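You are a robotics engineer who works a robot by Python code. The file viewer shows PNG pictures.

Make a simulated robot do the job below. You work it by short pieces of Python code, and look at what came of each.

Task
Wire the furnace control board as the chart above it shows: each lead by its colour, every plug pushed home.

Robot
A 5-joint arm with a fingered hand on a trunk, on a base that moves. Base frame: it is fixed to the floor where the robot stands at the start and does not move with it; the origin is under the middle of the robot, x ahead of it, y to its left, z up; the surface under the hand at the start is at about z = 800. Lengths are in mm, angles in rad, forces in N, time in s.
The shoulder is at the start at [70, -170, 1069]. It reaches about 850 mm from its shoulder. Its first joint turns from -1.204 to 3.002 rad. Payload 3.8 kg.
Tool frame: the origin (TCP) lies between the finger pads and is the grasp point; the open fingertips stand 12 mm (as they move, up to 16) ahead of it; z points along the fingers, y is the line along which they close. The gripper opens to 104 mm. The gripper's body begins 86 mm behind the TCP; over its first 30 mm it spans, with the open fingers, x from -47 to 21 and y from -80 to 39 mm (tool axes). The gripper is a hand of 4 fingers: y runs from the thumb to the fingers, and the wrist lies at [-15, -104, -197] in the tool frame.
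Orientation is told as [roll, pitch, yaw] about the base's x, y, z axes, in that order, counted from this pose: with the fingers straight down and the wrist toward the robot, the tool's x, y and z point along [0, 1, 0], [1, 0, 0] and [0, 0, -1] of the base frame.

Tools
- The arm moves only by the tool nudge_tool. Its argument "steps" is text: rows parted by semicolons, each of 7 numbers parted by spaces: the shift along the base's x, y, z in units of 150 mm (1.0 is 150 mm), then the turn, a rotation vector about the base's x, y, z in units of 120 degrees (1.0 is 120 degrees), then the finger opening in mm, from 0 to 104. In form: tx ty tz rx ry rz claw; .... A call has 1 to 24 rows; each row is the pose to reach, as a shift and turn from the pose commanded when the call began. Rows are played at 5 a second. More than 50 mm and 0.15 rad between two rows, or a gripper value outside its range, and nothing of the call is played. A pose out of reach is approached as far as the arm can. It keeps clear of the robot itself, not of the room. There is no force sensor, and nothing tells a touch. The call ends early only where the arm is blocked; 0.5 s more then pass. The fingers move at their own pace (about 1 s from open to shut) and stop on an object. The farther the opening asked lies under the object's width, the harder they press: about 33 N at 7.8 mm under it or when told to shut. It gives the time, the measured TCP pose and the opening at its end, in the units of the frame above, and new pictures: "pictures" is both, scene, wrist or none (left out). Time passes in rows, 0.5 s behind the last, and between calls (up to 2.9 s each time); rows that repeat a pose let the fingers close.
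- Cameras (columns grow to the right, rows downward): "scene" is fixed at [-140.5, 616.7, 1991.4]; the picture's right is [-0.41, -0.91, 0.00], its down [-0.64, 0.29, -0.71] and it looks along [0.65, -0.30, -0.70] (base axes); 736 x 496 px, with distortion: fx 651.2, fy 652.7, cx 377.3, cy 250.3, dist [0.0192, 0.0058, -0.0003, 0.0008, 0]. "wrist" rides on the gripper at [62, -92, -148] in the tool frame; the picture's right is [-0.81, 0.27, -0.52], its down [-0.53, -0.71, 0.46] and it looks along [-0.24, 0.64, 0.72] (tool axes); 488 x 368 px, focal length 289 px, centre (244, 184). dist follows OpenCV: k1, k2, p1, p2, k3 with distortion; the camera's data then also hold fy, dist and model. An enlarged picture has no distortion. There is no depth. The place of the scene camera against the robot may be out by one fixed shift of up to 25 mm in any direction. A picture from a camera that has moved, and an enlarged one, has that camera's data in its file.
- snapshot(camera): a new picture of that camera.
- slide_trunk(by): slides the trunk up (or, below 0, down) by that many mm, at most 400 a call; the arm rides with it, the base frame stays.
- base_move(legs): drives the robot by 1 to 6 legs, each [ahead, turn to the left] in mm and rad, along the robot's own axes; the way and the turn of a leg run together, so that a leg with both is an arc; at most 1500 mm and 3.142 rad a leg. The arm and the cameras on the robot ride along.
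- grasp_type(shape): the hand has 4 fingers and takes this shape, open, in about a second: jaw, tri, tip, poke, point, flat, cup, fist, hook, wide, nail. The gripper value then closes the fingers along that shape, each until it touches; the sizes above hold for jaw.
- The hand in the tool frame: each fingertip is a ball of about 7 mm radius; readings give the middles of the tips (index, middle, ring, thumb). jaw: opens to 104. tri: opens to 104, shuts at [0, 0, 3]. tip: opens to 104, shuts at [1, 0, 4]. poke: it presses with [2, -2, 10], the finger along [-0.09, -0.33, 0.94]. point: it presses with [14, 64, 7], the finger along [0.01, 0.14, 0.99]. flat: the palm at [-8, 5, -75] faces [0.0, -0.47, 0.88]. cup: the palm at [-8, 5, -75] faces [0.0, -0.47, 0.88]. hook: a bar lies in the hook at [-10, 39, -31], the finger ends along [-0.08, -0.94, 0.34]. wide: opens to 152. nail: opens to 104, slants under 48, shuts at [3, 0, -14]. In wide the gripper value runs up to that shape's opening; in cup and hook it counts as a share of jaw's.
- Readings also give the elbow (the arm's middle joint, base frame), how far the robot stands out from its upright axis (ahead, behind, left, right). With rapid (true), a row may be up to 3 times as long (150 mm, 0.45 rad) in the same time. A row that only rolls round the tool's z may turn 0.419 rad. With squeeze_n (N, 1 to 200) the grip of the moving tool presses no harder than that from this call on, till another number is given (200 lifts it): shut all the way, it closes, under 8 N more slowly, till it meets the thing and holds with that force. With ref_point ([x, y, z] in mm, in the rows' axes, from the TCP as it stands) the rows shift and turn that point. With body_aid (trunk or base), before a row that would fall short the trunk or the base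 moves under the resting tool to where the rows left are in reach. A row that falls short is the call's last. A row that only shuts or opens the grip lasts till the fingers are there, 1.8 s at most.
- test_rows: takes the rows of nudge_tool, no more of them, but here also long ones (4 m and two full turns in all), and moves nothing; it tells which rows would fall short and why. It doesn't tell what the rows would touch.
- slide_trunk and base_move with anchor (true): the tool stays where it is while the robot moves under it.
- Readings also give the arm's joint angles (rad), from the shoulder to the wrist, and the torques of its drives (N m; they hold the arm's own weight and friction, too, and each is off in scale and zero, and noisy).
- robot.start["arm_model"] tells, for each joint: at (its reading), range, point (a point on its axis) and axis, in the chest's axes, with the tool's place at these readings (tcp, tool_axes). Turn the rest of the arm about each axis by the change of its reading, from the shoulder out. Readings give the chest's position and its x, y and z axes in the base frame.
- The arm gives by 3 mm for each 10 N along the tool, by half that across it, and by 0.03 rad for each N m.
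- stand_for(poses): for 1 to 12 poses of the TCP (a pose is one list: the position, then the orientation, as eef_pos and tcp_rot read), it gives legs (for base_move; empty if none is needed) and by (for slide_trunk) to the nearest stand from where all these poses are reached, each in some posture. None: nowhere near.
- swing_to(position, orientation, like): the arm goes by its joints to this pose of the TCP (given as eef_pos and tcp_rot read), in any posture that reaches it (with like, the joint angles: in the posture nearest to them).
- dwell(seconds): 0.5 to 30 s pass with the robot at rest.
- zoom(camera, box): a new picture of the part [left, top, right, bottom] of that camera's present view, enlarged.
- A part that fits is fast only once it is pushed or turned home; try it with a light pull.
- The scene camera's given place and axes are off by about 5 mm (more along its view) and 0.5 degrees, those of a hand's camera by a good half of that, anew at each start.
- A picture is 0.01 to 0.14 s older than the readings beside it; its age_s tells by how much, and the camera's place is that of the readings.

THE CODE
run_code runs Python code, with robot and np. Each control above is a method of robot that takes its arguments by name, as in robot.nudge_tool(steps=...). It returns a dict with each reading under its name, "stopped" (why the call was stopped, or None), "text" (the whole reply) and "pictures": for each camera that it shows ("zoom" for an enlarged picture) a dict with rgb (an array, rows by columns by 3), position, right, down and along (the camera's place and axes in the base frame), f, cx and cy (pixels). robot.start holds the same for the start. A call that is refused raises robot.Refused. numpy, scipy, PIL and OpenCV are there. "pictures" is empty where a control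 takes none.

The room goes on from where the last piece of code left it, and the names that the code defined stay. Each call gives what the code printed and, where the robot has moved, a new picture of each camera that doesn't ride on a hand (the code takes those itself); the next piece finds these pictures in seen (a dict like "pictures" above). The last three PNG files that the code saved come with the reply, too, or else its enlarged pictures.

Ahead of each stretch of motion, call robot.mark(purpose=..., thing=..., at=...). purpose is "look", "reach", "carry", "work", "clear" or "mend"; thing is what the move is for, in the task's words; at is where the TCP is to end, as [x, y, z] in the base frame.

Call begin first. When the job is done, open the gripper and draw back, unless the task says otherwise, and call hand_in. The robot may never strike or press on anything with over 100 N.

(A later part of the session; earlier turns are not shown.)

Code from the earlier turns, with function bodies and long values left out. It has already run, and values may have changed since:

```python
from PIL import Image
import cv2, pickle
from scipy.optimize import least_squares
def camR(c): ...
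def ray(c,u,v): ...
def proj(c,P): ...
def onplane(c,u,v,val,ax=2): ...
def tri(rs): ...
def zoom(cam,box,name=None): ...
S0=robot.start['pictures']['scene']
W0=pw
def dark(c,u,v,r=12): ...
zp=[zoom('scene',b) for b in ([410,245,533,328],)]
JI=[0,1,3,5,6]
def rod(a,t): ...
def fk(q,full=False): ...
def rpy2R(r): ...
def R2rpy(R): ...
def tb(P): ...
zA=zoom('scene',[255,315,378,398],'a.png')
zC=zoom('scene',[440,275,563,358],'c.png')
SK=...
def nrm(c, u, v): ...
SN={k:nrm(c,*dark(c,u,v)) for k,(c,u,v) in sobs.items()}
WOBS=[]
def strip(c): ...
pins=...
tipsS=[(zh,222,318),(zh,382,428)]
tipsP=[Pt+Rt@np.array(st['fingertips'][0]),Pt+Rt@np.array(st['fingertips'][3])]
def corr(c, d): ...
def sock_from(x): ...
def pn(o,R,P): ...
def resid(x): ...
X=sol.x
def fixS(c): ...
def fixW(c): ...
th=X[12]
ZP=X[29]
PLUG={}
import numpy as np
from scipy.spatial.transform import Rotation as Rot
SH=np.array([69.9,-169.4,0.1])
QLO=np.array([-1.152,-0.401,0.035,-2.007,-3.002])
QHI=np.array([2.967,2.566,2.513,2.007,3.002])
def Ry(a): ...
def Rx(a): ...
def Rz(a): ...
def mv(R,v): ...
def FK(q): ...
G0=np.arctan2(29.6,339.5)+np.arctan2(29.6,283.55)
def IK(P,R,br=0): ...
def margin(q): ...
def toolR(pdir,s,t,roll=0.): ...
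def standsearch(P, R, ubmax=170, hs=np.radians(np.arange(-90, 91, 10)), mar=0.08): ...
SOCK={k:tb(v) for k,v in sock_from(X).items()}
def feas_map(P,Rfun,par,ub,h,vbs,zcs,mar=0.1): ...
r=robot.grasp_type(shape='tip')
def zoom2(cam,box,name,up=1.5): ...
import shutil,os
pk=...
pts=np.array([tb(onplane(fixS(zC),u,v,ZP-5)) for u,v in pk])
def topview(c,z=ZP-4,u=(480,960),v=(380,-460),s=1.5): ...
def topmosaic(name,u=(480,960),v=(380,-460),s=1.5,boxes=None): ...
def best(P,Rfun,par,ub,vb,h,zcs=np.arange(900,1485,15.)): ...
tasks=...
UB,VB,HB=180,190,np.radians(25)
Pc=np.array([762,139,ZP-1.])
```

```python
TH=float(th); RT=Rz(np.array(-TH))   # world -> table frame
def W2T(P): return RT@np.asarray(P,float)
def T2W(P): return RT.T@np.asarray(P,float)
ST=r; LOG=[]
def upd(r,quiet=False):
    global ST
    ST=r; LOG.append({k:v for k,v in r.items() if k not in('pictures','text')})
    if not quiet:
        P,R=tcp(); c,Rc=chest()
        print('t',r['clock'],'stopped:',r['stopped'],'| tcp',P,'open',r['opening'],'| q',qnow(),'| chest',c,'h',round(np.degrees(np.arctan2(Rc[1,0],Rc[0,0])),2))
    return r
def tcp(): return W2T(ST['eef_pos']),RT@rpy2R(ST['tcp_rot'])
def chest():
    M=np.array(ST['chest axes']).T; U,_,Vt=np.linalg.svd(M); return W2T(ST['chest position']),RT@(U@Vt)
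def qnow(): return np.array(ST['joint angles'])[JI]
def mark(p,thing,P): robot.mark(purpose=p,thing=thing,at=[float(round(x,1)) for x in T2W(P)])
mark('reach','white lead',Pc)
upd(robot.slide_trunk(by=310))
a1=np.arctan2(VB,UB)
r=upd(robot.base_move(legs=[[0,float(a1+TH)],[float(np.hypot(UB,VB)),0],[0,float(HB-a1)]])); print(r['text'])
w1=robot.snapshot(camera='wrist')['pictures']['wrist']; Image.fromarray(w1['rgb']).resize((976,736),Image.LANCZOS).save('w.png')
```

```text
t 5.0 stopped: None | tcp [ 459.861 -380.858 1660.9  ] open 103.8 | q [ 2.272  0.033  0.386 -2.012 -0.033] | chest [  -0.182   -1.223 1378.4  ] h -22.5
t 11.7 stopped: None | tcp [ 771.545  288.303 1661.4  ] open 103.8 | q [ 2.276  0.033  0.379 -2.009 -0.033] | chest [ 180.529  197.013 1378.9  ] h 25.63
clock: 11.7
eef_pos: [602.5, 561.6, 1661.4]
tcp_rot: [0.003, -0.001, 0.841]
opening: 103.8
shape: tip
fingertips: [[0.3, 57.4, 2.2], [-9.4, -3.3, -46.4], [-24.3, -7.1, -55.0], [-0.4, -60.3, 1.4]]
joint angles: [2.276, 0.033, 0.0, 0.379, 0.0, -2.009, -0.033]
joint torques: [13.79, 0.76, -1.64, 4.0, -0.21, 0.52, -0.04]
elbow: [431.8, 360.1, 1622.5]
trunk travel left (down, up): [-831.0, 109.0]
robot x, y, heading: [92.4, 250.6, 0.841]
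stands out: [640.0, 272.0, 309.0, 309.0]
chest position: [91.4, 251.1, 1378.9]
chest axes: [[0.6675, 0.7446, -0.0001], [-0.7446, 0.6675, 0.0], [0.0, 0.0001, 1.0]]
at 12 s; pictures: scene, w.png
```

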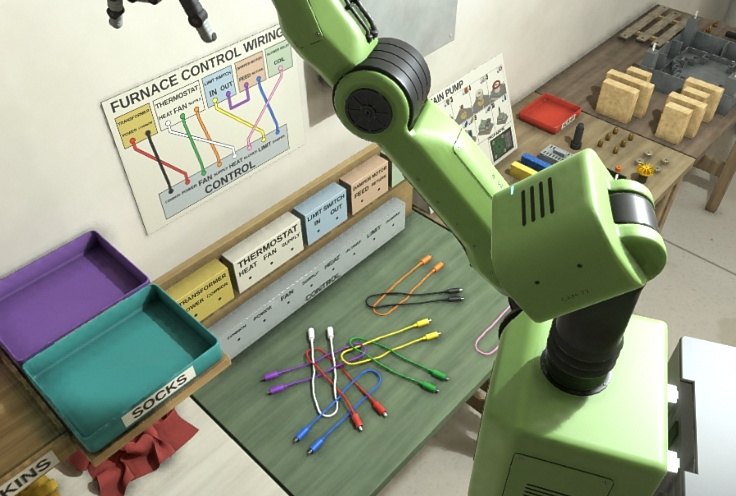

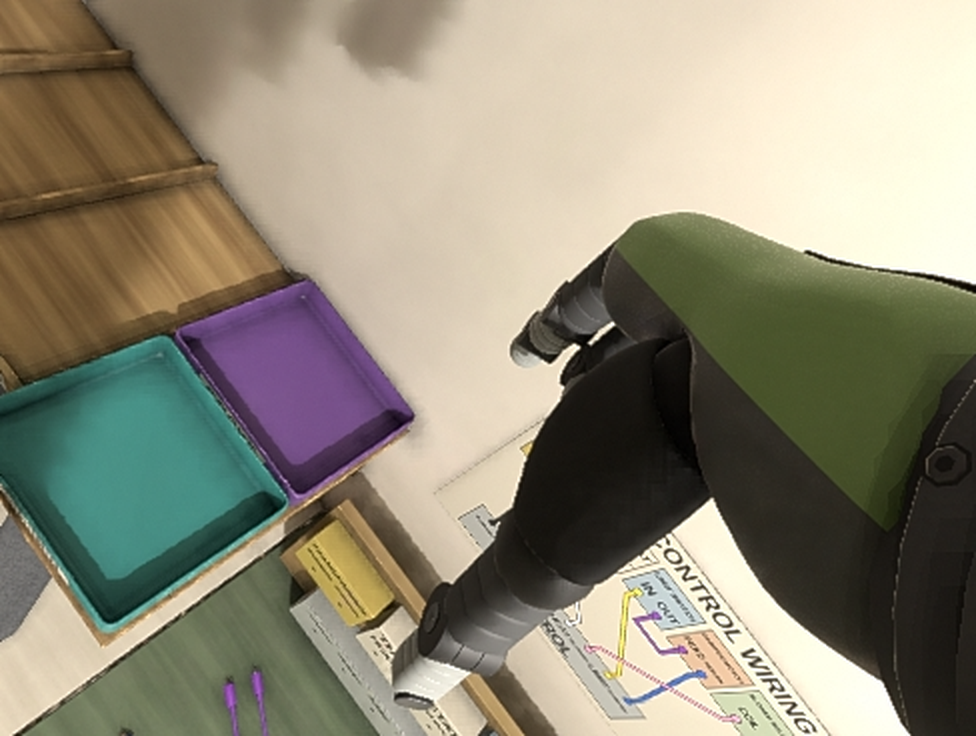

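```python
print('shelf corner',[W2T(x) if i==0 else x for i,x in enumerate(tri([ray(fixS(S0),231,361),ray(fixW(w1),105/2,640/2)]))])
print('tray corner',[W2T(x) if i==0 else x for i,x in enumerate(tri([ray(fixS(S0),221,347),ray(fixW(w1),104/2,620/2)]))])
src2=r'''
def toC(P,R,ch=None):
    c,Rc=ch or chest(); return Rc.T@(np.asarray(P,float)-c),Rc.T@R
def fromC(P,R,ch=None):
    c,Rc=ch or chest(); return Rc@P+c,Rc@R
def ik(P,R,ch=None,br=0): 
    return IK(*toC(P,R,ch),br)
def rv(R): return Rot.from_matrix(R).as_rotvec()
def ex(v): return Rot.from_rotvec(v).as_matrix()
def project(P,R,axis=None,ch=None,br=0):
    """turn R about the TCP (about axis, or the least) till the pose is one the arm can take"""
    for it in range(40):
        q,e,ok=ik(P,R,ch,br)
        if abs(e)<1e-5: break
        axs=np.eye(3) if axis is None else np.atleast_2d(axis)
        g=np.array([(ik(P,ex(a*1e-4)@R,ch,br)[1]-e)/1e-4 for a in axs])
        d=-(e*g/(g@g+1e-9))@axs; n=np.linalg.norm(d)
        if n>0.2: d*=0.2/n
        R=ex(d)@R
    return R
def solve_pos(P,q67,q0,ch=None):
    Pc_,_=toC(P,np.eye(3),ch); q=np.r_[q0[:3],q67]
    for it in range(60):
        p=FK(q)[0]; e=Pc_-p
        if np.linalg.norm(e)<1e-3: break
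        J=np.array([(FK(q+np.eye(5)[i]*1e-5)[0]-p)/1e-5 for i in range(3)]).T
        d=np.linalg.solve(J.T@J+1*np.eye(3),J.T@e); n=np.abs(d).max()
        q[:3]+=d*min(1,0.2/n)
    return q,np.linalg.norm(e)
def curve(pts,n=200,rad=40):
    """polyline with rounded corners, evenly sampled"""
    pts=[np.asarray(p,float) for p in pts]; out=[pts[0]]
    for a,b,c in zip(pts,pts[1:],pts[2:]):
        l1=np.linalg.norm(b-a);l2=np.linalg.norm(c-b); r1=min(rad,l1/2);r2=min(rad,l2/2)
        p=b+(a-b)/l1*r1;q=b+(c-b)/l2*r2
        for t in np.linspace(0,1,12): out.append((1-t)**2*p+2*t*(1-t)*b+t*t*q)
    out.append(pts[-1]); out=np.array(out); s=np.r_[0,np.cumsum(np.linalg.norm(np.diff(out,axis=0),axis=1))]
    if s[-1]<1e-9: return np.repeat(out[:1],n,0)
    t=np.linspace(0,s[-1],n); return np.stack([np.interp(t,s,out[:,i]) for i in range(3)],1)
def sstep(s,a,b):
    x=np.clip((s-a)/(b-a),0,1); return 0.5*x+0.5*x*x*(3-2*x)
def dense(P0,R0,via,P1,R1,mode='slerp',span=(0,1),ch=None,n=120,rad=40,br=0):
    C=curve([P0]+list(via)+[P1],n,rad); s=np.linspace(0,1,n); w=sstep(s,*span); out=[]
    qa=ik(P0,R0,ch,br)[0]; qb=ik(P1,R1,ch,br)[0]; q=qa.copy(); d=rv(R1@R0.T)
    for P,x in zip(C,w):
        if mode=='slerp':
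            R=project(P,ex(d*x)@R0,ch=ch,br=br); q,e,ok=ik(P,R,ch,br); bad=(not ok) or abs(e)>1e-3
        else:
            q,e=solve_pos(P,qa[3:]+(qb[3:]-qa[3:])*x,q,ch); R=fromC(*FK(q)[:2],ch)[1]; bad=e>0.1
        out.append((P,R,q.copy(),bad))
    return out
def resample(D,vmax=36,wmax=0.125,ease=True,nmin=1):
    c=[0]
    for a,b in zip(D,D[1:]): c.append(c[-1]+max(np.linalg.norm(b[0]-a[0])/vmax,np.linalg.norm(rv(b[1]@a[1].T))/wmax)+1e-9)
    c=np.array(c); L=c[-1]
    n=max(nmin,int(np.ceil(L+(1.3 if ease and L>1.5 else 0))))
    w=np.ones(n)
    if ease and n>=3:
        w[0]=0.55; w[-1]=0.35
        if n>=5: w[-2]=0.8
    t=np.cumsum(w)/w.sum()*L; out=[]
    for x in t:
        i=min(max(np.searchsorted(c,x),1),len(D)-1); f=np.clip((x-c[i-1])/(c[i]-c[i-1]),0,1)
        a,b=D[i-1],D[i]; out.append((a[0]+(b[0]-a[0])*f,ex(rv(b[1]@a[1].T)*f)@a[1]))
    return out
def cmd(): return fromC(*CMDC)
def steps_of(rows,grip):
    P0,R0=cmd(); g=np.broadcast_to(grip,(len(rows),)); L=[]
    for (P,R),o in zip(rows,g):
        L.append(' '.join(f'{x:.5f}' for x in np.r_[T2W(P-P0)/150,T2W(rv(R@R0.T))/np.radians(120)])+f' {o:.2f}')
    return '; '.join(L)
def play(rows,grip=None,quiet=False,**kw):
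    global CMDC,GRIP
    g=np.broadcast_to(GRIP if grip is None else grip,(len(rows),))
    nch=int(np.ceil(len(rows)/24)); k=int(np.ceil(len(rows)/nch))
    for i in range(0,len(rows),k):
        rr=rows[i:i+k]; r=robot.nudge_tool(steps=steps_of(rr,g[i:i+k]),**kw)
        upd(r,quiet); CMDC=toC(*rr[-1]); GRIP=float(g[i:i+k][-1])
        P,R=tcp()
        if not quiet: print('   meas-cmd',P-rr[-1][0],rv(R@rr[-1][1].T))
        if r['stopped'] or 'short' in r['text']:
            print('!!',r['text']); CMDC=toC(P,R); return False
    return True
def report(D):
    q=np.array([d[2] for d in D]); print('bad',sum(d[3] for d in D),'min margin',np.minimum(q-QLO,QHI-q).min(0),'max jump',np.abs(np.diff(q,axis=0)).max().round(3))
def wshot(name='w.png',up=2):
    w=robot.snapshot(camera='wrist')['pictures']['wrist']; w['st']=ST
    if name: Image.fromarray(w['rgb']).resize((488*up,368*up),Image.LANCZOS).save(name)
    return w
'''
open('mot.py','w').write(src2); exec(src2)
P,R=tcp(); R=project(P,R); CMDC=toC(P,R); GRIP=104
print(ik(P,R),qnow(),rv(R@tcp()[1].T))
Pc=np.array([762,139,ZP-1.])
Rg=project(Pc,toolR(np.radians(-41),-1,np.radians(31)),axis=toolR(np.radians(-41),-1,0)[:,1]); print(ik(Pc,Rg),np.degrees(np.arcsin(Rg[2,0])))
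Pv=np.array([700,120,1060.]); Rv=project(Pv,Rg); print(ik(Pv,Rv))
for mode in('slerp','joint'):
    D=dense(P,R,[],Pv,Rv,mode); report(D); rows=resample(D,42); print(len(rows), [tuple(np.round(D[i][1][:,2],2)) for i in (0,30,60,90,119)])
print(robot.test_rows(steps=steps_of(rows,60))['text'])
```

```text
shelf corner [array([ 705.014,  343.636, 1152.36 ]), [7.643899865189865, 7.64389986518995]]
tray corner [array([ 707.923,  353.518, 1195.466]), [9.163036128903059, 9.163036128903267]]
(array([ 2.281,  0.032,  0.37 , -2.004, -0.031]), np.float64(1.2403185977821718e-07), np.True_) [ 2.276  0.033  0.379 -2.009 -0.033] [-0.001 -0.    -0.001]
(array([-0.032,  0.231,  1.478, -0.64 , -0.495]), np.float64(1.3510025879332484e-08), np.True_) -32.337974418054365
(array([-0.077,  0.411,  2.412, -1.518, -0.357]), np.float64(-4.957406797448132e-08), np.True_)
bad 0 min margin [ 0.686  0.433  0.039 -0.532  2.52 ] max jump 0.125
17 [(np.float64(-0.0), np.float64(0.0), np.float64(-1.0)), (np.float64(0.08), np.float64(-0.1), np.float64(-0.99)), (np.float64(0.21), np.float64(-0.25), np.float64(-0.95)), (np.float64(0.35), np.float64(-0.39), np.float64(-0.85)), (np.float64(0.43), np.float64(-0.42), np.float64(-0.8))]
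bad 0 min margin [ 0.589  0.433 -0.864  0.003  2.645] max jump 0.04
18 [(np.float64(-0.0), np.float64(0.0), np.float64(-1.0)), (np.float64(-0.49), np.float64(-0.18), np.float64(-0.85)), (np.float64(-0.74), np.float64(-0.24), np.float64(-0.63)), (np.float64(-0.86), np.float64(-0.25), np.float64(-0.45)), (np.float64(-0.89), np.float64(-0.3), np.float64(-0.33))]
would fall short: row 3, 4, 5, 6, 7, 8, 9, 10, 11, 12, 13, 14, 15, 16, 17, 18 (row 3: joint 3, 4 at its end (1 is at the shoulder); short by 5.0 mm and 0.017 rad; no clear posture reaches the last pose from here; with body_aid the robot looks for a place from which the rows are in reach)
fingertips at the last pose, as now bent (base frame): [[605.0, 400.0, 1006.0], [641.0, 401.0, 1077.0], [657.0, 393.0, 1079.0], [594.0, 355.0, 1114.0]]
at 12 s; pictures: scene
```

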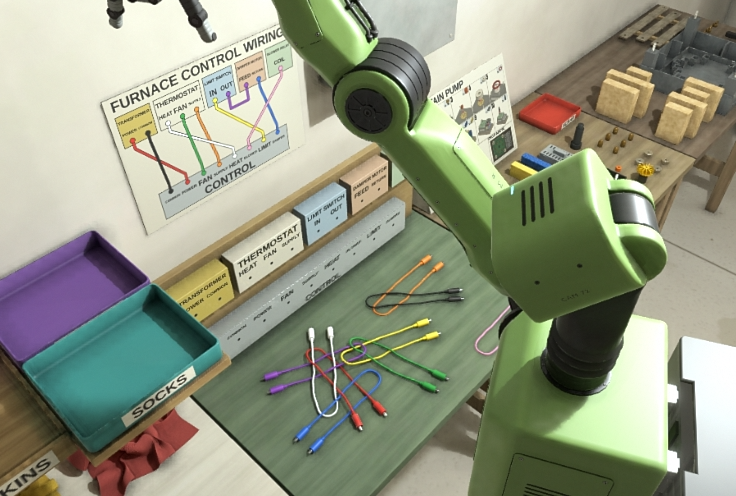

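```python
src3=r'''
ZT=803.8; UF=932.
def hand_spheres(o=20):
    return np.array([[0,o/2+7,2,7.5],[0,-o/2-7,2,7.5],[3,o/2+18,-25,10],[8,35,-80,16],[0,-o/4-28,-40,13],[3,-45,-80,20],[-15,25,-48,12],[-35,20,-52,12],[-25,-8,-50,9],
                     [-12,5,-98,30],[-12,-45,-130,38],[-15,-104,-197,50],[65,-99,-156,19]],float)
def boxes():
    return {'table':([505,-1500,0],[1100,1500,ZT]),'strip':([UF,-345,ZT],[1100,240,918]),'dev':([UF,-415,980],[1100,320,1100]),'back':([UF+42,-440,0],[1100,335,1125]),
            'wall':([1000,-2000,0],[1200,2000,2500]),'shelf':([690,335,1115],[1100,1500,1215]),'ebox':([890,-700,1200],[1100,-330,1800]),'pump':([820,-900,0],[1100,-445,1080]),'parts':([505,-1000,0],[1100,-455,860])}
def body_pts(q,ch=None,o=20):
    c,Rc=ch or chest(); P,R,E,W=FK(q); H=hand_spheres(o)
    pts=P[...,None,:]+np.einsum('...ij,kj->...ki',R,H[:,:3])
    arm=np.stack([E,(E+W)/2,(E+SH)/2],-2)
    return np.concatenate([pts,arm],-2)@Rc.T+c,np.r_[H[:,3],55,48,55]
def clear(q,ch=None,o=20):
    pts,r=body_pts(q,ch,o); out=[]
    for k,(lo,hi) in boxes().items():
        d=np.maximum(np.array(lo)-pts,pts-np.array(hi)); out.append(np.linalg.norm(np.maximum(d,0),axis=-1)+np.minimum(d.max(-1),0)-r)
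    return np.stack(out,-1)   # ...,sphere,box
def clear_txt(q,ch=None,o=20):
    c=clear(np.atleast_2d(q),ch,o); m=c.min(0); return {k:(int(m[:,i].min()),int(m[:,i].argmin())) for i,k in enumerate(boxes()) if m[:,i].min()<80}
def jplan(qa,qb,guide=None,wg=1.0,ch=None,o=20,cl=30,n=41,K=5,wrot=150,init=None):
    """smooth joint path; guide: list of TCP via points"""
    ch=ch or chest(); c,Rc=ch; s=np.linspace(0,1,n); B=np.sin(np.pi*np.outer(s,np.arange(1,K+1)))
    Pa=Rc@FK(qa)[0]+c;Pb=Rc@FK(qb)[0]+c
    G=curve([Pa]+list(guide or [])+[Pb],n,60)
    ca=clear(qa,ch,o);cb=clear(qb,ch,o)
    need=np.minimum(cl,np.minimum(ca[None]+s[:,None,None]*150,cb[None]+(1-s)[:,None,None]*150))
    lo=np.minimum(QLO+0.06+np.array([0,0,G0+0.1,0,0]),np.minimum(qa,qb));hi=np.maximum(QHI-0.06,np.maximum(qa,qb))
    def Q(x): return qa+np.outer(s,qb-qa)+B@x.reshape(K,5)
    def f(x):
        q=Q(x);P,R,_,_=FK(q);P=P@Rc.T+c
        return np.concatenate([(np.diff(P,axis=0)).ravel(),wrot*0.7*np.diff(R,axis=0).ravel(),60*np.diff(q,axis=0).ravel(),wg*0.15*(P-G).ravel(),
            3*np.maximum(need-clear(q,ch,o),0).ravel(),1500*np.maximum(lo-q,0).ravel(),1500*np.maximum(q-hi,0).ravel()])
    x=least_squares(f,np.zeros(K*5) if init is None else init,max_nfev=60).x
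    s=np.linspace(0,1,160); q=qa+np.outer(s,qb-qa)+np.sin(np.pi*np.outer(s,np.arange(1,K+1)))@x.reshape(K,5)
    P,R,_,_=FK(q); return [(Rc@p+c,Rc@r,qq,False) for p,r,qq in zip(P,R,q)]
def qcmd(br=0): return IK(*CMDC,br)[0]
def check(D,o=20):
    report(D); print('clear',clear_txt(np.array([d[2] for d in D]),o=o)); print('path',[tuple(int(x) for x in D[i][0]) for i in np.linspace(0,len(D)-1,7).astype(int)])
'''
open('plan.py','w').write(src3); exec(src3)
Pv=np.array([725,140,985.]); Rv=project(Pv,Rg); qv=ik(Pv,Rv)[0]; print(qv)
D=jplan(qcmd(),qv,wg=0.3,o=50,cl=50); check(D,50); rows=resample(D,42); print(len(rows))
print(robot.test_rows(steps=steps_of(rows[:24],60))['text'])
def camat(P,R):
    c=dict(W0); Rw=RT.T@R; R0_=rpy2R(robot.start['tcp_rot']); M=camR(W0)@R0_   # cam axes in tool frame
    A=M@Rw.T; c.update(position=T2W(P)+Rw@(R0_.T@(W0['position']-np.array(robot.start['eef_pos']))),right=A[0],down=A[1],along=A[2]); return c
c=camat(Pv,Rv); print({k:np.round(proj(c,T2W(v))) for k,v in SOCK.items()}); print(proj(c,T2W(Pc)))
```

```text
[-0.092  0.317  2.156 -1.258 -0.422]
bad 0 min margin [0.686 0.433 0.248 0.003 2.58 ] max jump 0.026
clear {'shelf': (73, 3)}
path [(771, 288, 1661), (847, 296, 1570), (853, 277, 1449), (823, 244, 1331), (788, 210, 1213), (757, 176, 1099), (725, 139, 985)]
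20
every row is in reach
fingertips at the last pose, as now bent (base frame): [[638.0, 461.0, 983.0], [598.0, 410.0, 1028.0], [605.0, 404.0, 1044.0], [597.0, 350.0, 983.0]]
{'tPOWER': array([338., 110.]), 'tCOMMON': array([342., 156.]), 'hHEAT': array([346., 219.]), 'hFAN': array([350., 268.]), 'hSUPPLY': array([354., 317.]), 'IN': array([359., 385.]), 'OUT': array([363., 437.]), 'FEED': array([368., 513.]), 'RETURN': array([372., 567.]), 'COIL': array([380., 671.]), 'cCOMMON': array([236., 181.]), 'cPOWER': array([239., 230.]), 'cFAN': array([242., 281.]), 'cSUPPLY': array([244., 332.]), 'cHEAT': array([247., 385.]), 'cBLOWER': array([250., 439.]), 'cLIMIT': array([252., 494.]), 'cDAMPER': array([255., 550.])}
[106.892 233.475]
at 12 s; pictures: scene
```

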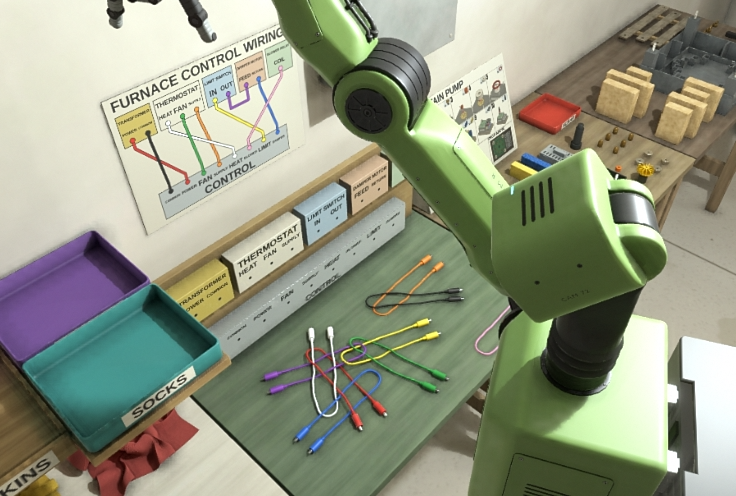

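```python
mark('reach','white lead',Pc)
play(rows,np.linspace(104,20,len(rows)))
print(ST['fingertips'])
w2=wshot()
```

```text
t 16.2 stopped: None | tcp [725.349 140.967 982.9  ] open 18.9 | q [-0.091  0.312  2.15  -1.255 -0.431] | chest [ 180.584  196.883 1378.9  ] h 25.62
   meas-cmd [ 0.349  0.967 -2.1  ] [-0.004  0.002  0.004]
[[1.8, 7.1, 0.6], [-8.5, -4.2, -47.5], [-24.8, -6.2, -56.7], [1.1, -7.1, -0.2]]
at 16 s; pictures: scene, w.png
```

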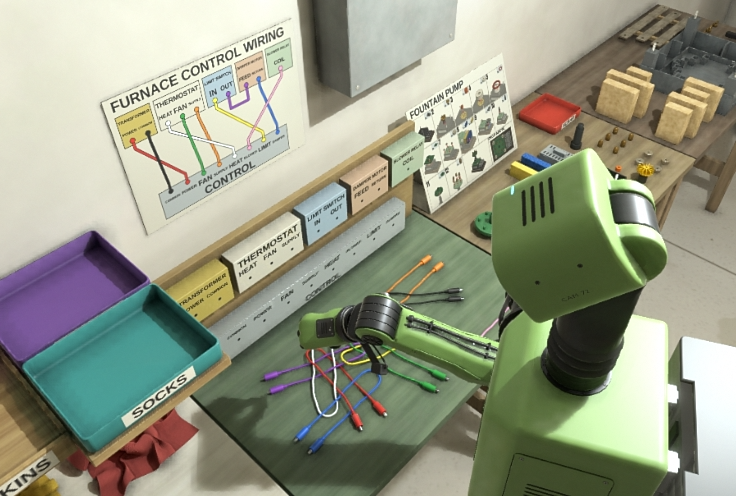

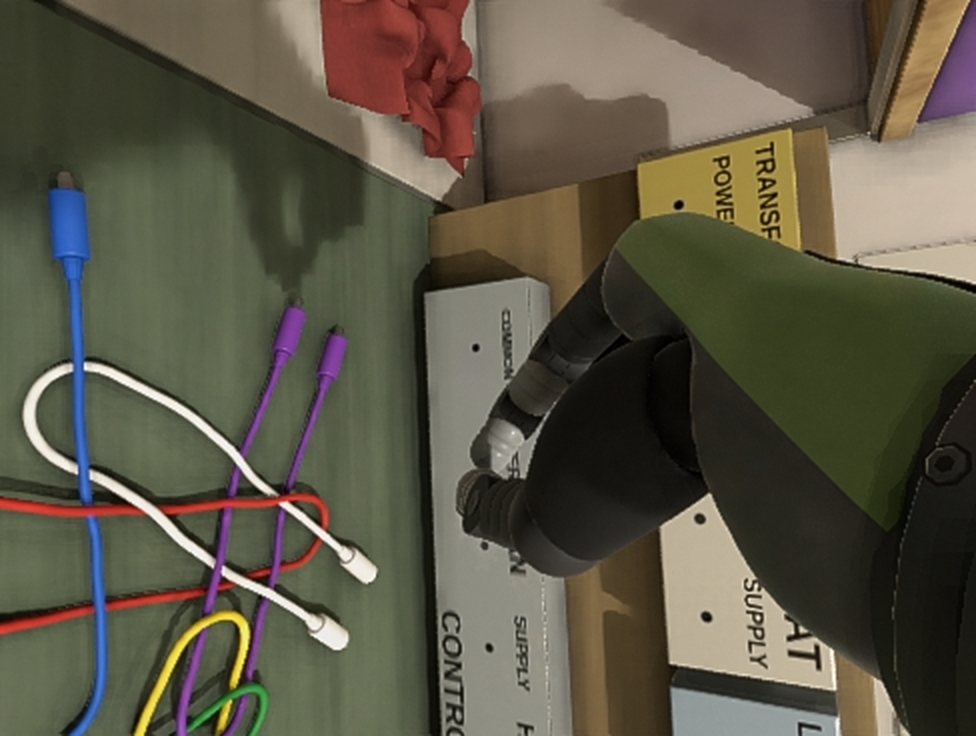

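```python
from scipy import ndimage as ni
def wzoom(u,v,hw=41):
    hh=int(round(hw*368/488)); u=int(np.clip(round(u),hw,488-hw)); v=int(np.clip(round(v),hh,368-hh))
    return zoom('wrist',[u-hw,v-hh,u+hw,v+hh])
def blob(c,u,v,rad,search):
    g=cv2.GaussianBlur(c['rgb'].astype(np.float32).mean(2),(0,0),0.8); H,Wd=g.shape
    bg=cv2.morphologyEx(g,cv2.MORPH_CLOSE,cv2.getStructuringElement(cv2.MORPH_ELLIPSE,(int(rad*3)|1,int(rad*3)|1)))
    w=(bg-g)/np.maximum(bg,25); lab,n=ni.label(w>0.33); best=None
    for i in range(1,n+1):
        m=lab==i; A=m.sum()
        if A<0.12*np.pi*rad**2 or A>1.8*np.pi*rad**2: continue
        cy,cx=ni.center_of_mass(m); d=np.hypot(cx-u,cy-v)
        if d>search: continue
        ys,xs=np.nonzero(m); C=np.cov(xs,ys); fill=A/(4*np.pi*np.sqrt(max(np.linalg.det(C),1e-6)))
        if fill<0.93: continue
        if best is None or d<best[0]:
            md=ni.binary_dilation(m,iterations=2); ww=np.clip(w/np.percentile(w[m],70)-0.2,0,0.6)*md; cy,cx=ni.center_of_mass(ww)
            best=(d,cx,cy,4*np.sqrt(np.linalg.eigvalsh(C)))
    return best
def see_sockets(w,names=None,search=10,out='s.png',skip=()):
    found={};tiles=[]; cw=fixW(w)
    for k in (names or SK):
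        if k in skip: continue
        Pw=T2W(SOCK[k]); dep=(Pw-cw['position'])@cw['along']
        if dep<30: continue
        u,v=proj(cw,Pw)
        if not(4<u<484 and 4<v<364): continue
        if HANDMASK[int(v),int(u)]: continue
        z=wzoom(u,v); uz,vz=proj(fixW(z),Pw); rad=3.4*z['f']/dep
        b=blob(z,uz,vz,rad,search*6)
        im=z['rgb'].copy(); cv2.drawMarker(im,(int(round(uz)),int(round(vz))),(255,0,0),0,10)
        if b:
            found[k]=(strip(z),k,nrm(z,b[1],b[2])); cv2.drawMarker(im,(int(round(b[1])),int(round(b[2]))),(0,255,0),1,10)
            print(k,'off mm',np.round(np.array([b[1]-uz,b[2]-vz])*dep/z['f'],2),'size mm',np.round(b[3]*dep/z['f'],1),'dist',int(dep))
        im=cv2.getRectSubPix(im,(200,200),(float(uz),float(vz))); cv2.putText(im,k,(3,14),0,0.5,(255,255,0),1); tiles.append(im)
    if tiles and out:
        while len(tiles)%5: tiles.append(np.zeros_like(tiles[0]))
        Image.fromarray(np.vstack([np.hstack(tiles[i:i+5]) for i in range(0,len(tiles),5)])).save(out)
    return found
HANDMASK=np.zeros((368,488),np.uint8)
cv2.fillPoly(HANDMASK,[np.array([[488,146],[400,124],[345,107],[312,115],[302,150],[268,195],[262,250],[270,285],[290,286],[352,240],[385,300],[440,340],[448,368],[488,368]])],1)
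f2=see_sockets(w2)
zw3=zoom('wrist',[60,190,200,340],'a.png')
zw4=zoom('wrist',[200,190,290,280],'b.png')
```

```text
hFAN off mm [-1.64 -8.61] size mm [6.4 7.1] dist 344
hSUPPLY off mm [-1.69 -8.88] size mm [6.2 7.5] dist 340
cCOMMON off mm [-0.66 -8.3 ] size mm [5.6 6.6] dist 421
cFAN off mm [-0.69 -9.  ] size mm [5.5 6.8] dist 412
cSUPPLY off mm [-0.73 -9.39] size mm [5.3 7. ] dist 408
at 16 s; pictures: s.png, a.png, b.png
```

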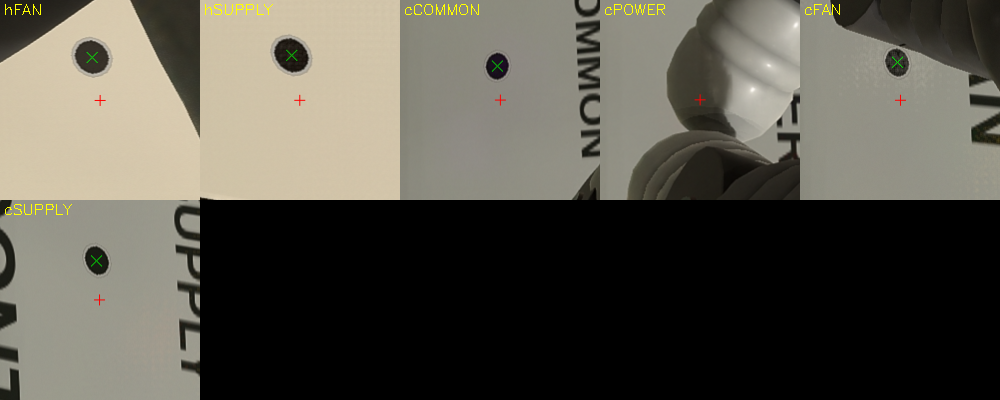

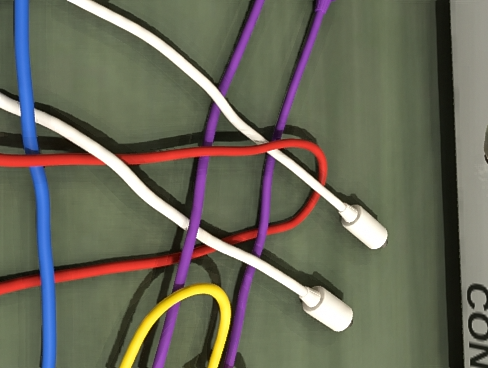

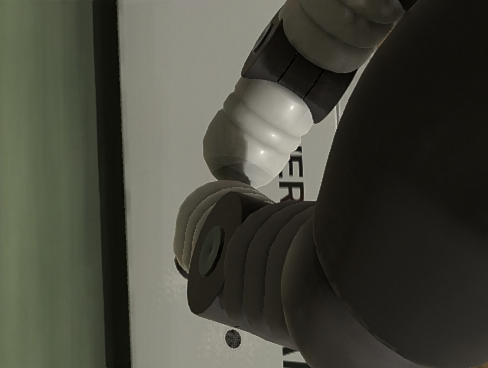

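```python
zw5=zoom('wrist',[110,140,200,208],'a.png')
zw6=zoom('wrist',[0,75,90,143],'b.png')
zw7=zoom('wrist',[130,255,220,330],'c.png')
f2.update(see_sockets(w2,['tPOWER'],out=None))
HANDMASK2=HANDMASK.copy(); HANDMASK[:]=0; f2.update(see_sockets(w2,['tPOWER'],out=None)); HANDMASK[:]=HANDMASK2
```

```text
tPOWER off mm [-1.52 -7.62] size mm [6.2 7. ] dist 356
at 16 s; pictures: a.png, b.png, c.png
```

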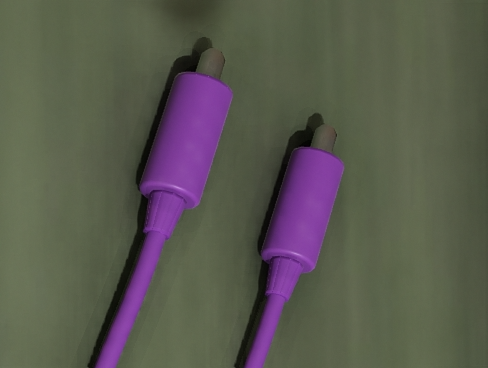

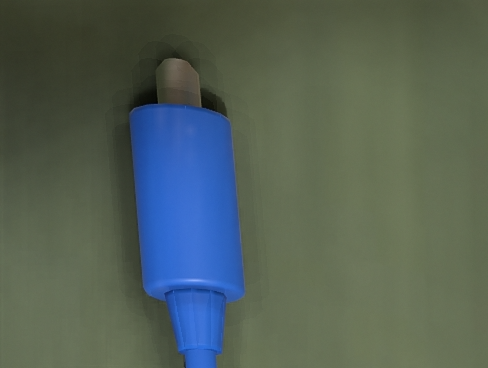

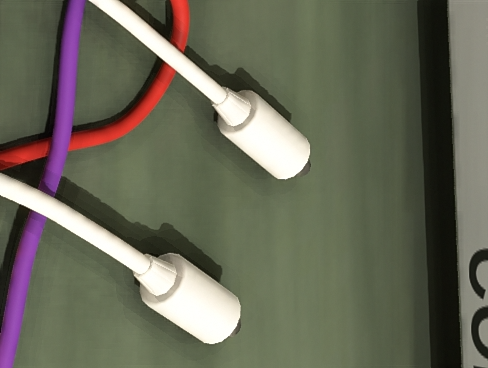

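```python
VIEWS=[[o for o in WOBS],list(f2.values())]
TIES=[(a,b,0.6,2) for k,(a,b) in pins.items()]
TIES+=[((zA,192,424),(zw5,155,232),0.3,1.5),((zA,157,346),(zw5,278,296),0.3,1.5),((zp[1],183,243),(zw6,201,351),0.3,1.5),((zA,340,163),(zw7,221,98),0.3,1.5),((zA,456,155),(zw7,143,266),0.3,1.5)]
TIES=[(nrm(*a),strip(b[0]),nrm(*b),sw,ss,onplane(fixS(a[0]),a[1],a[2],ZP)) for a,b,sw,ss in TIES]
def calibrate(verbose=True):
    global X,SOCK,ZP,BN,CAL
    Wh=[]
    S=sock_from(X)
    for V in VIEWS:
        c=V[0][0]; f=lambda d:np.concatenate([pn(*corr(c,X[6:12]+d),S[k]) for _,k,_ in V])
        J=np.array([(f(np.eye(6)[i]*1e-4)-f(np.zeros(6)))/1e-4 for i in range(6)]).T*np.r_[[0.25]*3,[0.001]*3]
        C=J@J.T+np.eye(len(J))*(0.15/289)**2; Wh.append(np.linalg.inv(np.linalg.cholesky(C)))
    pre=[(np.array(V[0][0]['position']),camR(V[0][0]),[k for _,k,_ in V],np.array([xy for _,_,xy in V])) for V in VIEWS]
    def res(x):
        r=[x[:3]/12,x[3:6]/0.006,x[6:9]/2.5,x[9:12]/0.0035,[x[28]/3]]
        o,R=corr(S0,x[:6]); S=sock_from(x); q=(np.array([S[k] for k in SK])-o)@R.T
        r.append(((q[:,:2]/q[:,2:]-np.array([SN[k] for k in SK]))*3900/0.5).ravel())
        dR=ex(x[9:12])
        for (p,Rc,ks,xy),Wm in zip(pre,Wh):
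            q=(np.array([S[k] for k in ks])-p-Rc.T@x[6:9])@(dR@Rc).T; r.append(Wm@(q[:,:2]/q[:,2:]-xy).ravel())
        for (c,u,v),P in zip(tipsS,tipsP): r.append((pn(o,R,P)-nrm(c,u,v))*2900/5)
        for i,(a,c,b,sw,ss,_) in enumerate(TIES):
            P=x[30+3*i:33+3*i]; r.append([(P[2]-x[29])/1.0])
            r.append((pn(o,R,P)-a)*3900/ss); r.append((pn(*corr(c,x[6:12]),P)-b)*289/sw)
        return np.concatenate(r)
    x0=np.r_[X[:30],np.concatenate([t[5] for t in TIES])]
    s=least_squares(res,x0,x_scale='jac'); X=s.x; sd=np.sqrt(np.diag(np.linalg.inv(s.jac.T@s.jac))); CAL=s
    SOCK={k:W2T(v) for k,v in sock_from(X).items()}; ZP=X[29]; BN=np.array([np.cos(X[12]-TH),np.sin(X[12]-TH),0])
    if verbose:
        print('cost',round(s.cost,1),'n',len(s.fun)-len(x0))
        print('scene',X[:3],X[3:6]*1000,'sd',sd[:3]); print('wrist',X[6:9],X[9:12]*1000,'sd',sd[6:9],sd[9:12]*1000)
        print('board ang',np.degrees(X[12]-TH).round(2),'u,zt,zb',X[13:16],'sd',sd[13:16],'pitch',X[27].round(2),'du',X[28].round(2),'v sd',sd[26].round(2),'ZP',X[29].round(1),sd[29].round(1))
calibrate(); print(SOCK['cPOWER'],SOCK['COIL']); print([round(X[32+3*i]-ZP,1) for i in range(len(TIES))])
ft=np.array(ST['fingertips']);P,R=tcp()
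print([proj(fixW(zw4),T2W(P+R@f)) for f in ft[[0,3]]],[proj(zw4,T2W(P+R@f)) for f in ft[[0,3]]])
```

```text
cost 11.4 n 75
scene [-6.258 -2.235 -8.366] [ 0.542  5.37  -3.266] sd [3.316 2.313 2.458]
wrist [-1.284  3.071 -3.161] [0.534 4.564 1.3  ] sd [1.193 1.019 1.461] [2.305 1.552 1.457]
board ang 0.11 u,zt,zb [ 932.945 1015.144  865.601] sd [1.762 1.326 1.513] pitch 71.8 du -0.16 v sd 1.83 ZP 809.1 1.7
[932.547 130.62  865.601] [ 933.601 -353.041 1015.144]
[np.float64(-0.2), np.float64(-0.2), np.float64(0.1), np.float64(0.1), np.float64(-0.7), np.float64(-0.0), np.float64(-0.1), np.float64(-0.5), np.float64(-0.2), np.float64(1.2), np.float64(-0.1), np.float64(0.6)]
[array([238.421, 133.029]), array([218.744, 207.827])] [array([224.991, 155.807]), array([204.611, 233.196])]
at 16 s; pictures: none, as the robot has not moved
```

```python
FT=[(strip(zw4),nrm(zw4,240,152),T2W(P+R@ft[0]),0.6/185)]
l=LOG[1]; P1_=np.array(l['eef_pos']);R1_=rpy2R(l['tcp_rot'])
FT+=[(strip(w1),nrm(w1,527/2,351/2),P1_+R1_@np.array(l['fingertips'][0]),1/215),(strip(w1),nrm(w1,416/2,688/2),P1_+R1_@np.array(l['fingertips'][3]),1.5/150)]
import inspect
CALSRC=r'''
def calibrate(verbose=True):
    global X,SOCK,ZP,BN,CAL,ZT,UF
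    Wh=[]
    S=sock_from(X)
    for V in VIEWS:
        c=V[0][0]; f=lambda d:np.concatenate([pn(*corr(c,X[6:12]+d),S[k]) for _,k,_ in V])
        J=np.array([(f(np.eye(6)[i]*1e-4)-f(np.zeros(6)))/1e-4 for i in range(6)]).T*np.r_[[0.25]*3,[0.001]*3]
        C=J@J.T+np.eye(len(J))*(0.15/289)**2; Wh.append(np.linalg.inv(np.linalg.cholesky(C)))
    pre=[(np.array(V[0][0]['position']),camR(V[0][0]),[k for _,k,_ in V],np.array([xy for _,_,xy in V])) for V in VIEWS]
    def res(x):
        r=[x[:3]/12,x[3:6]/0.006,x[6:9]/2.5,x[9:12]/0.0035,[x[28]/3]]
        o,R=corr(S0,x[:6]); S=sock_from(x); q=(np.array([S[k] for k in SK])-o)@R.T
        r.append(((q[:,:2]/q[:,2:]-np.array([SN[k] for k in SK]))*3900/0.5).ravel())
        dR=ex(x[9:12])
        for (p,Rc,ks,xy),Wm in zip(pre,Wh):
            q=(np.array([S[k] for k in ks])-p-Rc.T@x[6:9])@(dR@Rc).T; r.append(Wm@(q[:,:2]/q[:,2:]-xy).ravel())
        for (c,u,v),P in zip(tipsS,tipsP): r.append((pn(o,R,P)-nrm(c,u,v))*2900/5)
        for c,xy,P,s in FT: r.append((pn(*corr(c,x[6:12]),P)-xy)/s)
        for i,(a,c,b,sw,ss,_) in enumerate(TIES):
            P=x[30+3*i:33+3*i]; r.append([(P[2]-x[29])/1.0])
            r.append((pn(o,R,P)-a)*3900/ss); r.append((pn(*corr(c,x[6:12]),P)-b)*289/sw)
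        return np.concatenate(r)
    x0=np.r_[X[:30],np.concatenate([t[5] for t in TIES])]
    s=least_squares(res,x0,x_scale='jac'); X=s.x; sd=np.sqrt(np.diag(np.linalg.inv(s.jac.T@s.jac))); CAL=s
    SOCK={k:W2T(v) for k,v in sock_from(X).items()}; ZP=X[29]; BN=np.array([np.cos(X[12]-TH),np.sin(X[12]-TH),0]); UF=float(X[13])
    if verbose:
        print('cost',round(s.cost,1),'n',len(s.fun)-len(x0))
        print('scene',X[:3],X[3:6]*1000,'sd',sd[:3]); print('wrist',X[6:9],X[9:12]*1000,'sd',sd[6:9],sd[9:12]*1000)
        print('board ang',np.degrees(X[12]-TH).round(2),'u,zt,zb',X[13:16],'sd',sd[13:16],'pitch',X[27].round(2),'du',X[28].round(2),'v sd',sd[26].round(2),'ZP',X[29].round(1),sd[29].round(1))
'''
exec(CALSRC); calibrate()
for c,xy,P,s in FT: print((pn(*corr(c,X[6:12]),P)-xy)/s)
def wpt(c,u,v,z): return W2T(onplane(fixW(c),u,v,z))
def spt(c,u,v,z): return W2T(onplane(fixS(c),u,v,z))
# plug size
a,b=wpt(zw6,135,205,ZP),wpt(zw6,239,205,ZP); print('blue dia ~',np.linalg.norm(a-b), 'dist',np.linalg.norm(T2W(a)-fixW(zw6)['position'])*104/zw6['f'])
for uv in [(268,147),(238,124),(217,102),(200,80),(185,63),(165,47),(140,30)]: print(uv,wpt(zw3,*uv,ZP-1.5))
for uv in [(347,290),(350,335),(350,372),(346,400),(346,440),(352,480)]: print(uv,spt(zA,*uv,ZP-1.5))
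```

```text
cost 16.0 n 81
scene [ -5.207  -0.703 -11.717] [-0.242  8.175 -2.286] sd [3.226 2.194 1.772]
wrist [-1.316  1.138 -1.24 ] [-0.687  5.834  2.703] sd [0.566 0.615 1.228] [2.214 1.313 1.225]
board ang 0.25 u,zt,zb [ 936.001 1013.819  863.659] sd [1.436 0.914 1.093] pitch 72.05 du 0.1 v sd 1.75 ZP 806.7 1.4
[-0.053 -0.973]
[-0.156  0.577]
[ 0.315 -1.376]
blue dia ~ 15.000726695599353 dist 20.11287247636302
(268, 147) [800.804 113.62  805.246]
(238, 124) [784.141 126.503 805.246]
(217, 102) [773.327 137.444 805.246]
(200, 80) [765.029 147.64  805.246]
(185, 63) [757.985 155.275 805.246]
(165, 47) [748.964 162.307 805.246]
(140, 30) [738.298 169.428 805.246]
(347, 290) [803.509 112.195 805.246]
(350, 335) [787.872 125.122 805.246]
(350, 372) [775.906 136.175 805.246]
(346, 400) [768.042 145.415 805.246]
(346, 440) [755.465 157.016 805.246]
(352, 480) [741.533 166.956 805.246]
at 16 s; pictures: none, as the robot has not moved
```

```python
ZT=800.
def pickR(P,psi,s,t0=32,br=0,ch=None):
    R=toolR(psi,s,np.radians(t0)); R=project(P,R,axis=R[:,1],br=br,ch=ch)
    p=np.array([np.cos(psi),np.sin(psi),0]); return R,np.degrees(np.arcsin(R[:,2]@p))
Pc=np.array([762,150.5,807.5]); Rg,t=pickR(Pc,np.radians(-46),-1); print(t,ik(Pc,Rg))
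Pa=Pc+[0,0,30]; Ra=project(Pa,Rg)
D=dense(*cmd(),[Pc+[-5,-2,90]],Pa,Ra); check(D); rows=resample(D,32)
play(rows,np.linspace(24,34,len(rows)))
print(ST['fingertips'])
w3=wshot(); z=zoom('wrist',[150,160,300,273],'a.png'); z31=z
```

```text
27.024336605122365 (array([ 0.008,  0.212,  1.46 , -0.712, -0.398]), np.float64(1.2754042242681378e-06), np.True_)
bad 0 min margin [1.061 0.628 0.357 0.749 2.579] max jump 0.005
clear {'table': (28, 0)}
path [(725, 139, 985), (733, 142, 962), (742, 144, 937), (750, 146, 913), (756, 148, 888), (759, 149, 863), (762, 150, 837)]
t 18.0 stopped: None | tcp [762.361 150.099 834.6  ] open 32.7 | q [-0.005  0.227  1.567 -0.81  -0.391] | chest [ 180.599  196.66  1378.9  ] h 25.62
   meas-cmd [ 0.361 -0.401 -2.9  ] [-0.003  0.001  0.002]
[[0.5, 24.1, 3.4], [-9.1, -4.0, -46.9], [-25.4, -7.0, -54.5], [-0.4, -24.9, 2.7]]
at 18 s; pictures: scene, w.png, a.png
```

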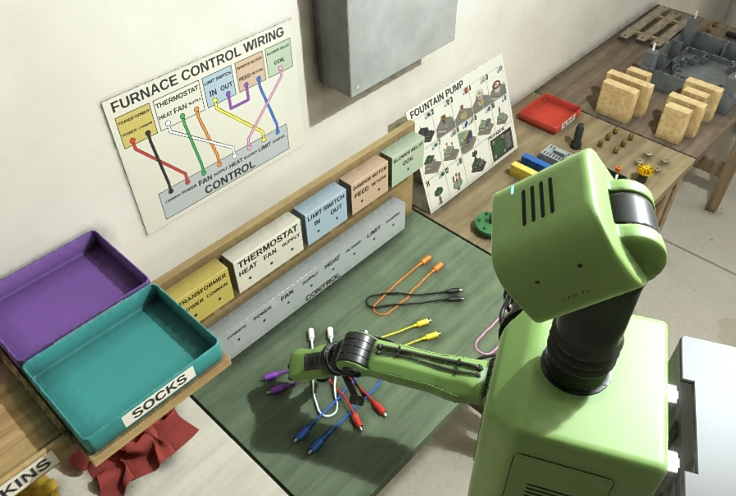

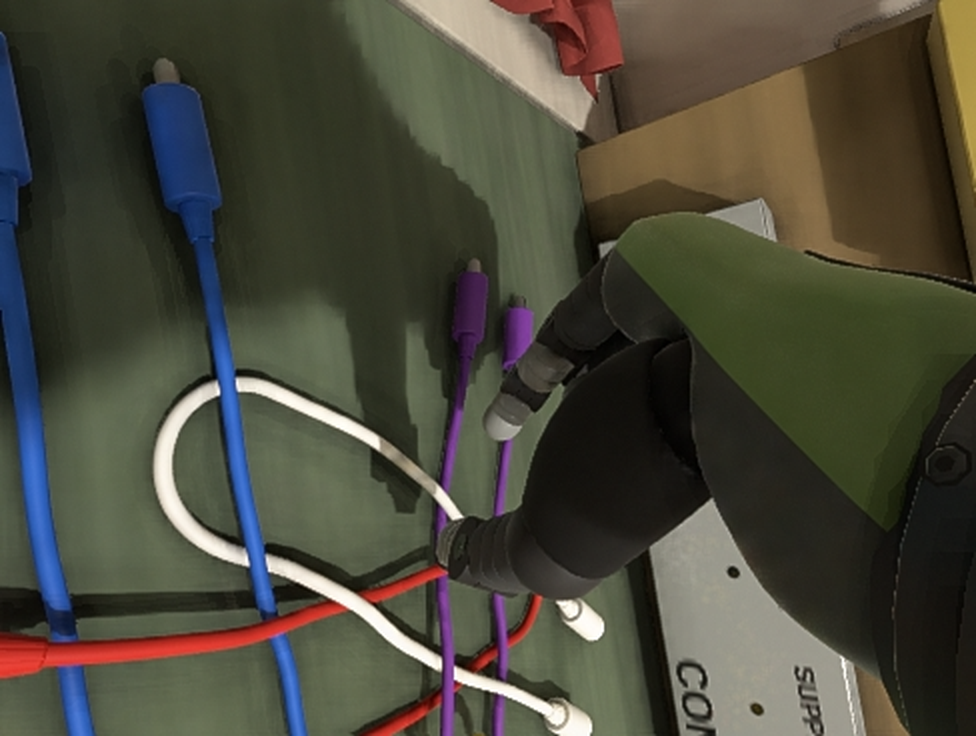

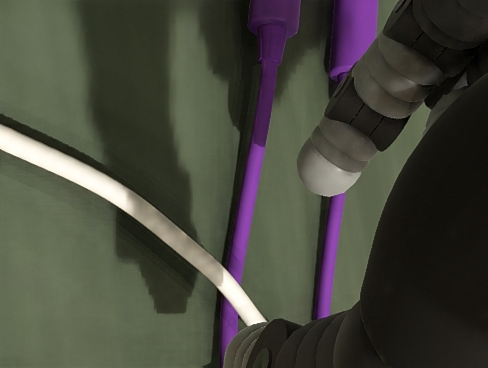

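```python
f3=see_sockets(w3,out='s.png'); 
if len(f3): VIEWS.append(list(f3.values()))
P,R=tcp();ft=np.array(ST['fingertips'])
FT.append((strip(z31),nrm(z31,329,165),T2W(P+R@ft[0]),0.6/195))
calibrate()
for c,xy,Pp,s in FT: print((pn(*corr(c,X[6:12]),Pp)-xy)/s)
from scipy.interpolate import splprep,splev
def cl(pts,n=300):
    tck,_=splprep(np.array(pts,float).T,s=2,k=2); return np.array(splev(np.linspace(0,1,n),tck)).T
A=cl([(268,147),(238,124),(217,100),(200,79),(185,63),(165,46),(140,30),(110,15),(85,2)])
for uv in [(255,317),(232,290),(205,262),(170,232),(135,205),(100,182),(50,157)]:
    r1=ray(fixW(z31),*uv); b=min((tri([r1,ray(fixW(zw3),*a)]) for a in A),key=lambda x:x[1][0]); print(uv,W2T(b[0]),round(b[1][0],2))
print('blue relief end',W2T(tri([ray(fixW(zw6),201,351),ray(fixW(w3),204/2,240/2)])[0]),'purple2',W2T(tri([ray(fixW(zw5),155,232),ray(fixW(z31),271,58)])[0]))
```

```text
cFAN off mm [0.06 0.11] size mm [6.1 7.5] dist 309
cSUPPLY off mm [0.11 0.37] size mm [5.8 8. ] dist 306
cost 18.8 n 87
scene [ -5.309  -0.579 -12.107] [-0.249  8.423 -1.773] sd [3.017 2.121 1.488]
wrist [-1.155  0.699 -1.173] [-1.029  6.412  3.247] sd [0.471 0.542 1.195] [2.074 1.209 1.17 ]
board ang 0.28 u,zt,zb [ 936.131 1013.869  863.749] sd [1.327 0.852 0.984] pitch 72.07 du 0.03 v sd 1.71 ZP 806.7 1.3
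[-0.168 -0.129]
[-0.183  1.084]
[ 0.223 -1.014]
[-0.026 -1.77 ]
(255, 317) [773.447 134.397 810.766] 0.0
(232, 290) [766.981 141.809 810.752] 0.03
(205, 262) [762.453 148.795 808.301] 0.01
(170, 232) [758.192 156.245 803.669] 0.03
(135, 205) [752.432 163.046 800.382] 0.02
(100, 182) [742.727 169.038 801.25 ] 0.02
(50, 157) [730.053 175.333 802.276] 0.01
blue relief end [691.967 222.529 808.999] purple2 [798.656 191.325 807.82 ]
at 18 s; pictures: s.png
```

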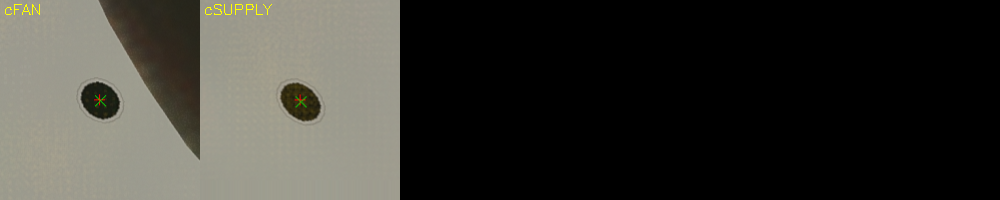

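```python
def err():
    P,R=tcp(); Pc_,Rc_=cmd(); return P-Pc_,rv(R@Rc_.T)
Pc=np.array([760.3,152.0,809.5]); Rg,t=pickR(Pc,np.radians(-48),-1); print(t)
E,_=err(); Pt_=Pc-E; Rt_=project(Pt_,Rg)
D=dense(*cmd(),[],Pt_,Rt_); rows=resample(D,9)
play(rows,26)
print(ST['fingertips'],ST['joint torques']); P,R=tcp(); print([P+R@np.array(f) for f in ST['fingertips']])
w4=wshot(); z41=zoom('wrist',[190,195,290,270],'a.png')
```

```text
25.225429905665084
t 19.4 stopped: None | tcp [760.45  151.757 813.2  ] open 24.5 | q [ 0.012  0.215  1.48  -0.754 -0.358] | chest [ 180.153  196.628 1378.9  ] h 25.62
   meas-cmd [ 0.51  -0.644  0.8  ] [-0.006 -0.002  0.   ]
[[-0.4, 18.7, 4.2], [-8.3, -4.1, -47.2], [-24.4, -6.9, -55.7], [-0.4, -21.0, 3.6]] [8.04, 4.3, -1.14, 5.2, -0.15, 0.42, -0.02]
[array([775.789, 162.652, 809.527]), array([748.891, 158.668, 859.375]), array([754.111, 148.756, 873.997]), array([746.122, 136.272, 810.188])]
at 19 s; pictures: scene, w.png, a.png
```

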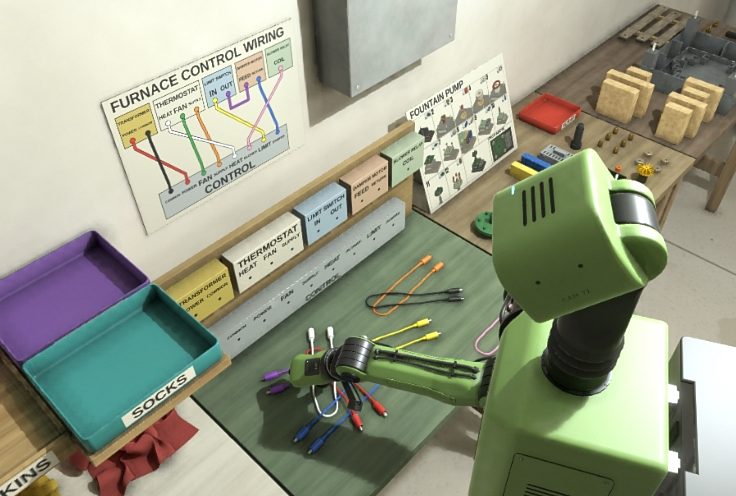

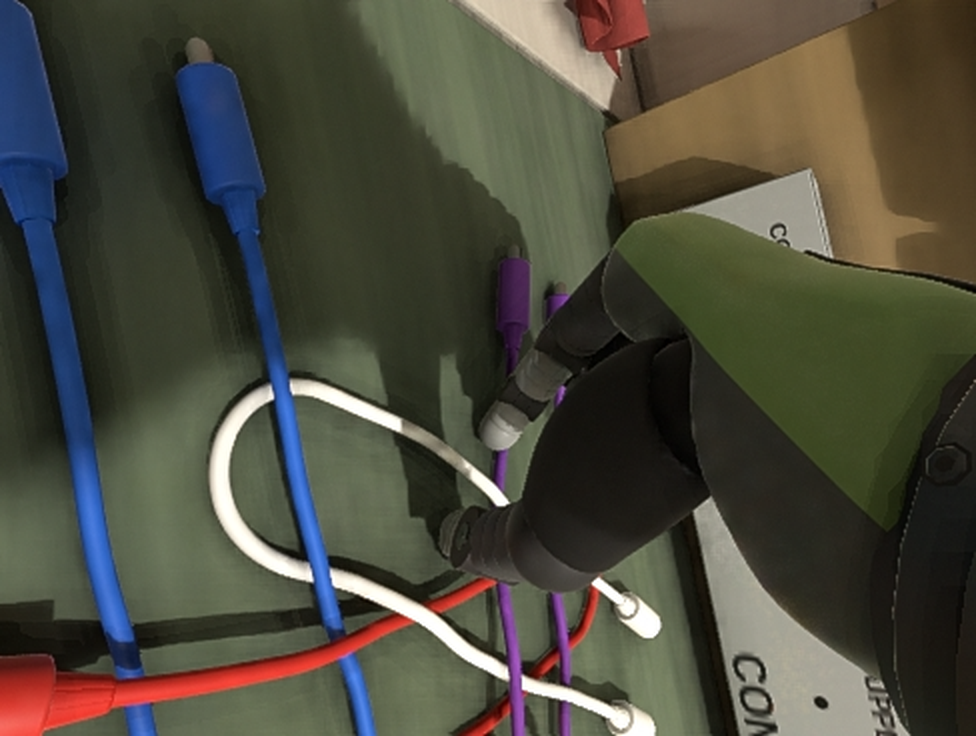

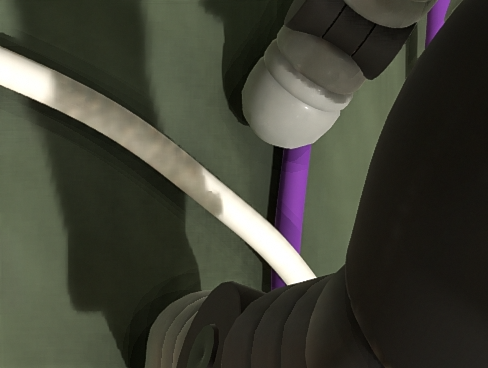

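```python
print([l['joint torques'] for l in LOG[-3:]])
mark('work','white lead',Pc)
play([cmd()],0,squeeze_n=15)
print(ST['fingertips'],ST['joint torques']); P,R=tcp(); print([P+R@np.array(f) for f in ST['fingertips']])
w5=wshot(); z51=zoom('wrist',[190,195,290,270],'a.png')
```

```text
[[6.64, 5.28, -1.39, 6.27, -0.15, 0.68, 0.01], [7.49, 4.3, -1.88, 6.58, -0.17, 0.53, -0.03], [8.04, 4.3, -1.14, 5.2, -0.15, 0.42, -0.02]]
t 20.1 stopped: None | tcp [762.779 152.415 813.4  ] open 8.2 | q [ 0.014  0.215  1.48  -0.752 -0.358] | chest [ 180.176  196.943 1378.9  ] h 25.63
   meas-cmd [2.84  0.015 1.   ] [-0.005 -0.003  0.002]
[[0.6, 14.0, 5.0], [-8.3, -4.1, -47.2], [-24.4, -6.9, -55.7], [0.6, -11.9, 2.7]] [6.17, 4.24, -1.36, 4.77, -0.13, -0.07, 0.03]
[array([774.242, 160.606, 808.616]), array([751.138, 159.242, 859.567]), array([756.356, 149.321, 874.183]), array([754.37 , 143.968, 810.717])]
at 21 s; pictures: scene, w.png, a.png
```

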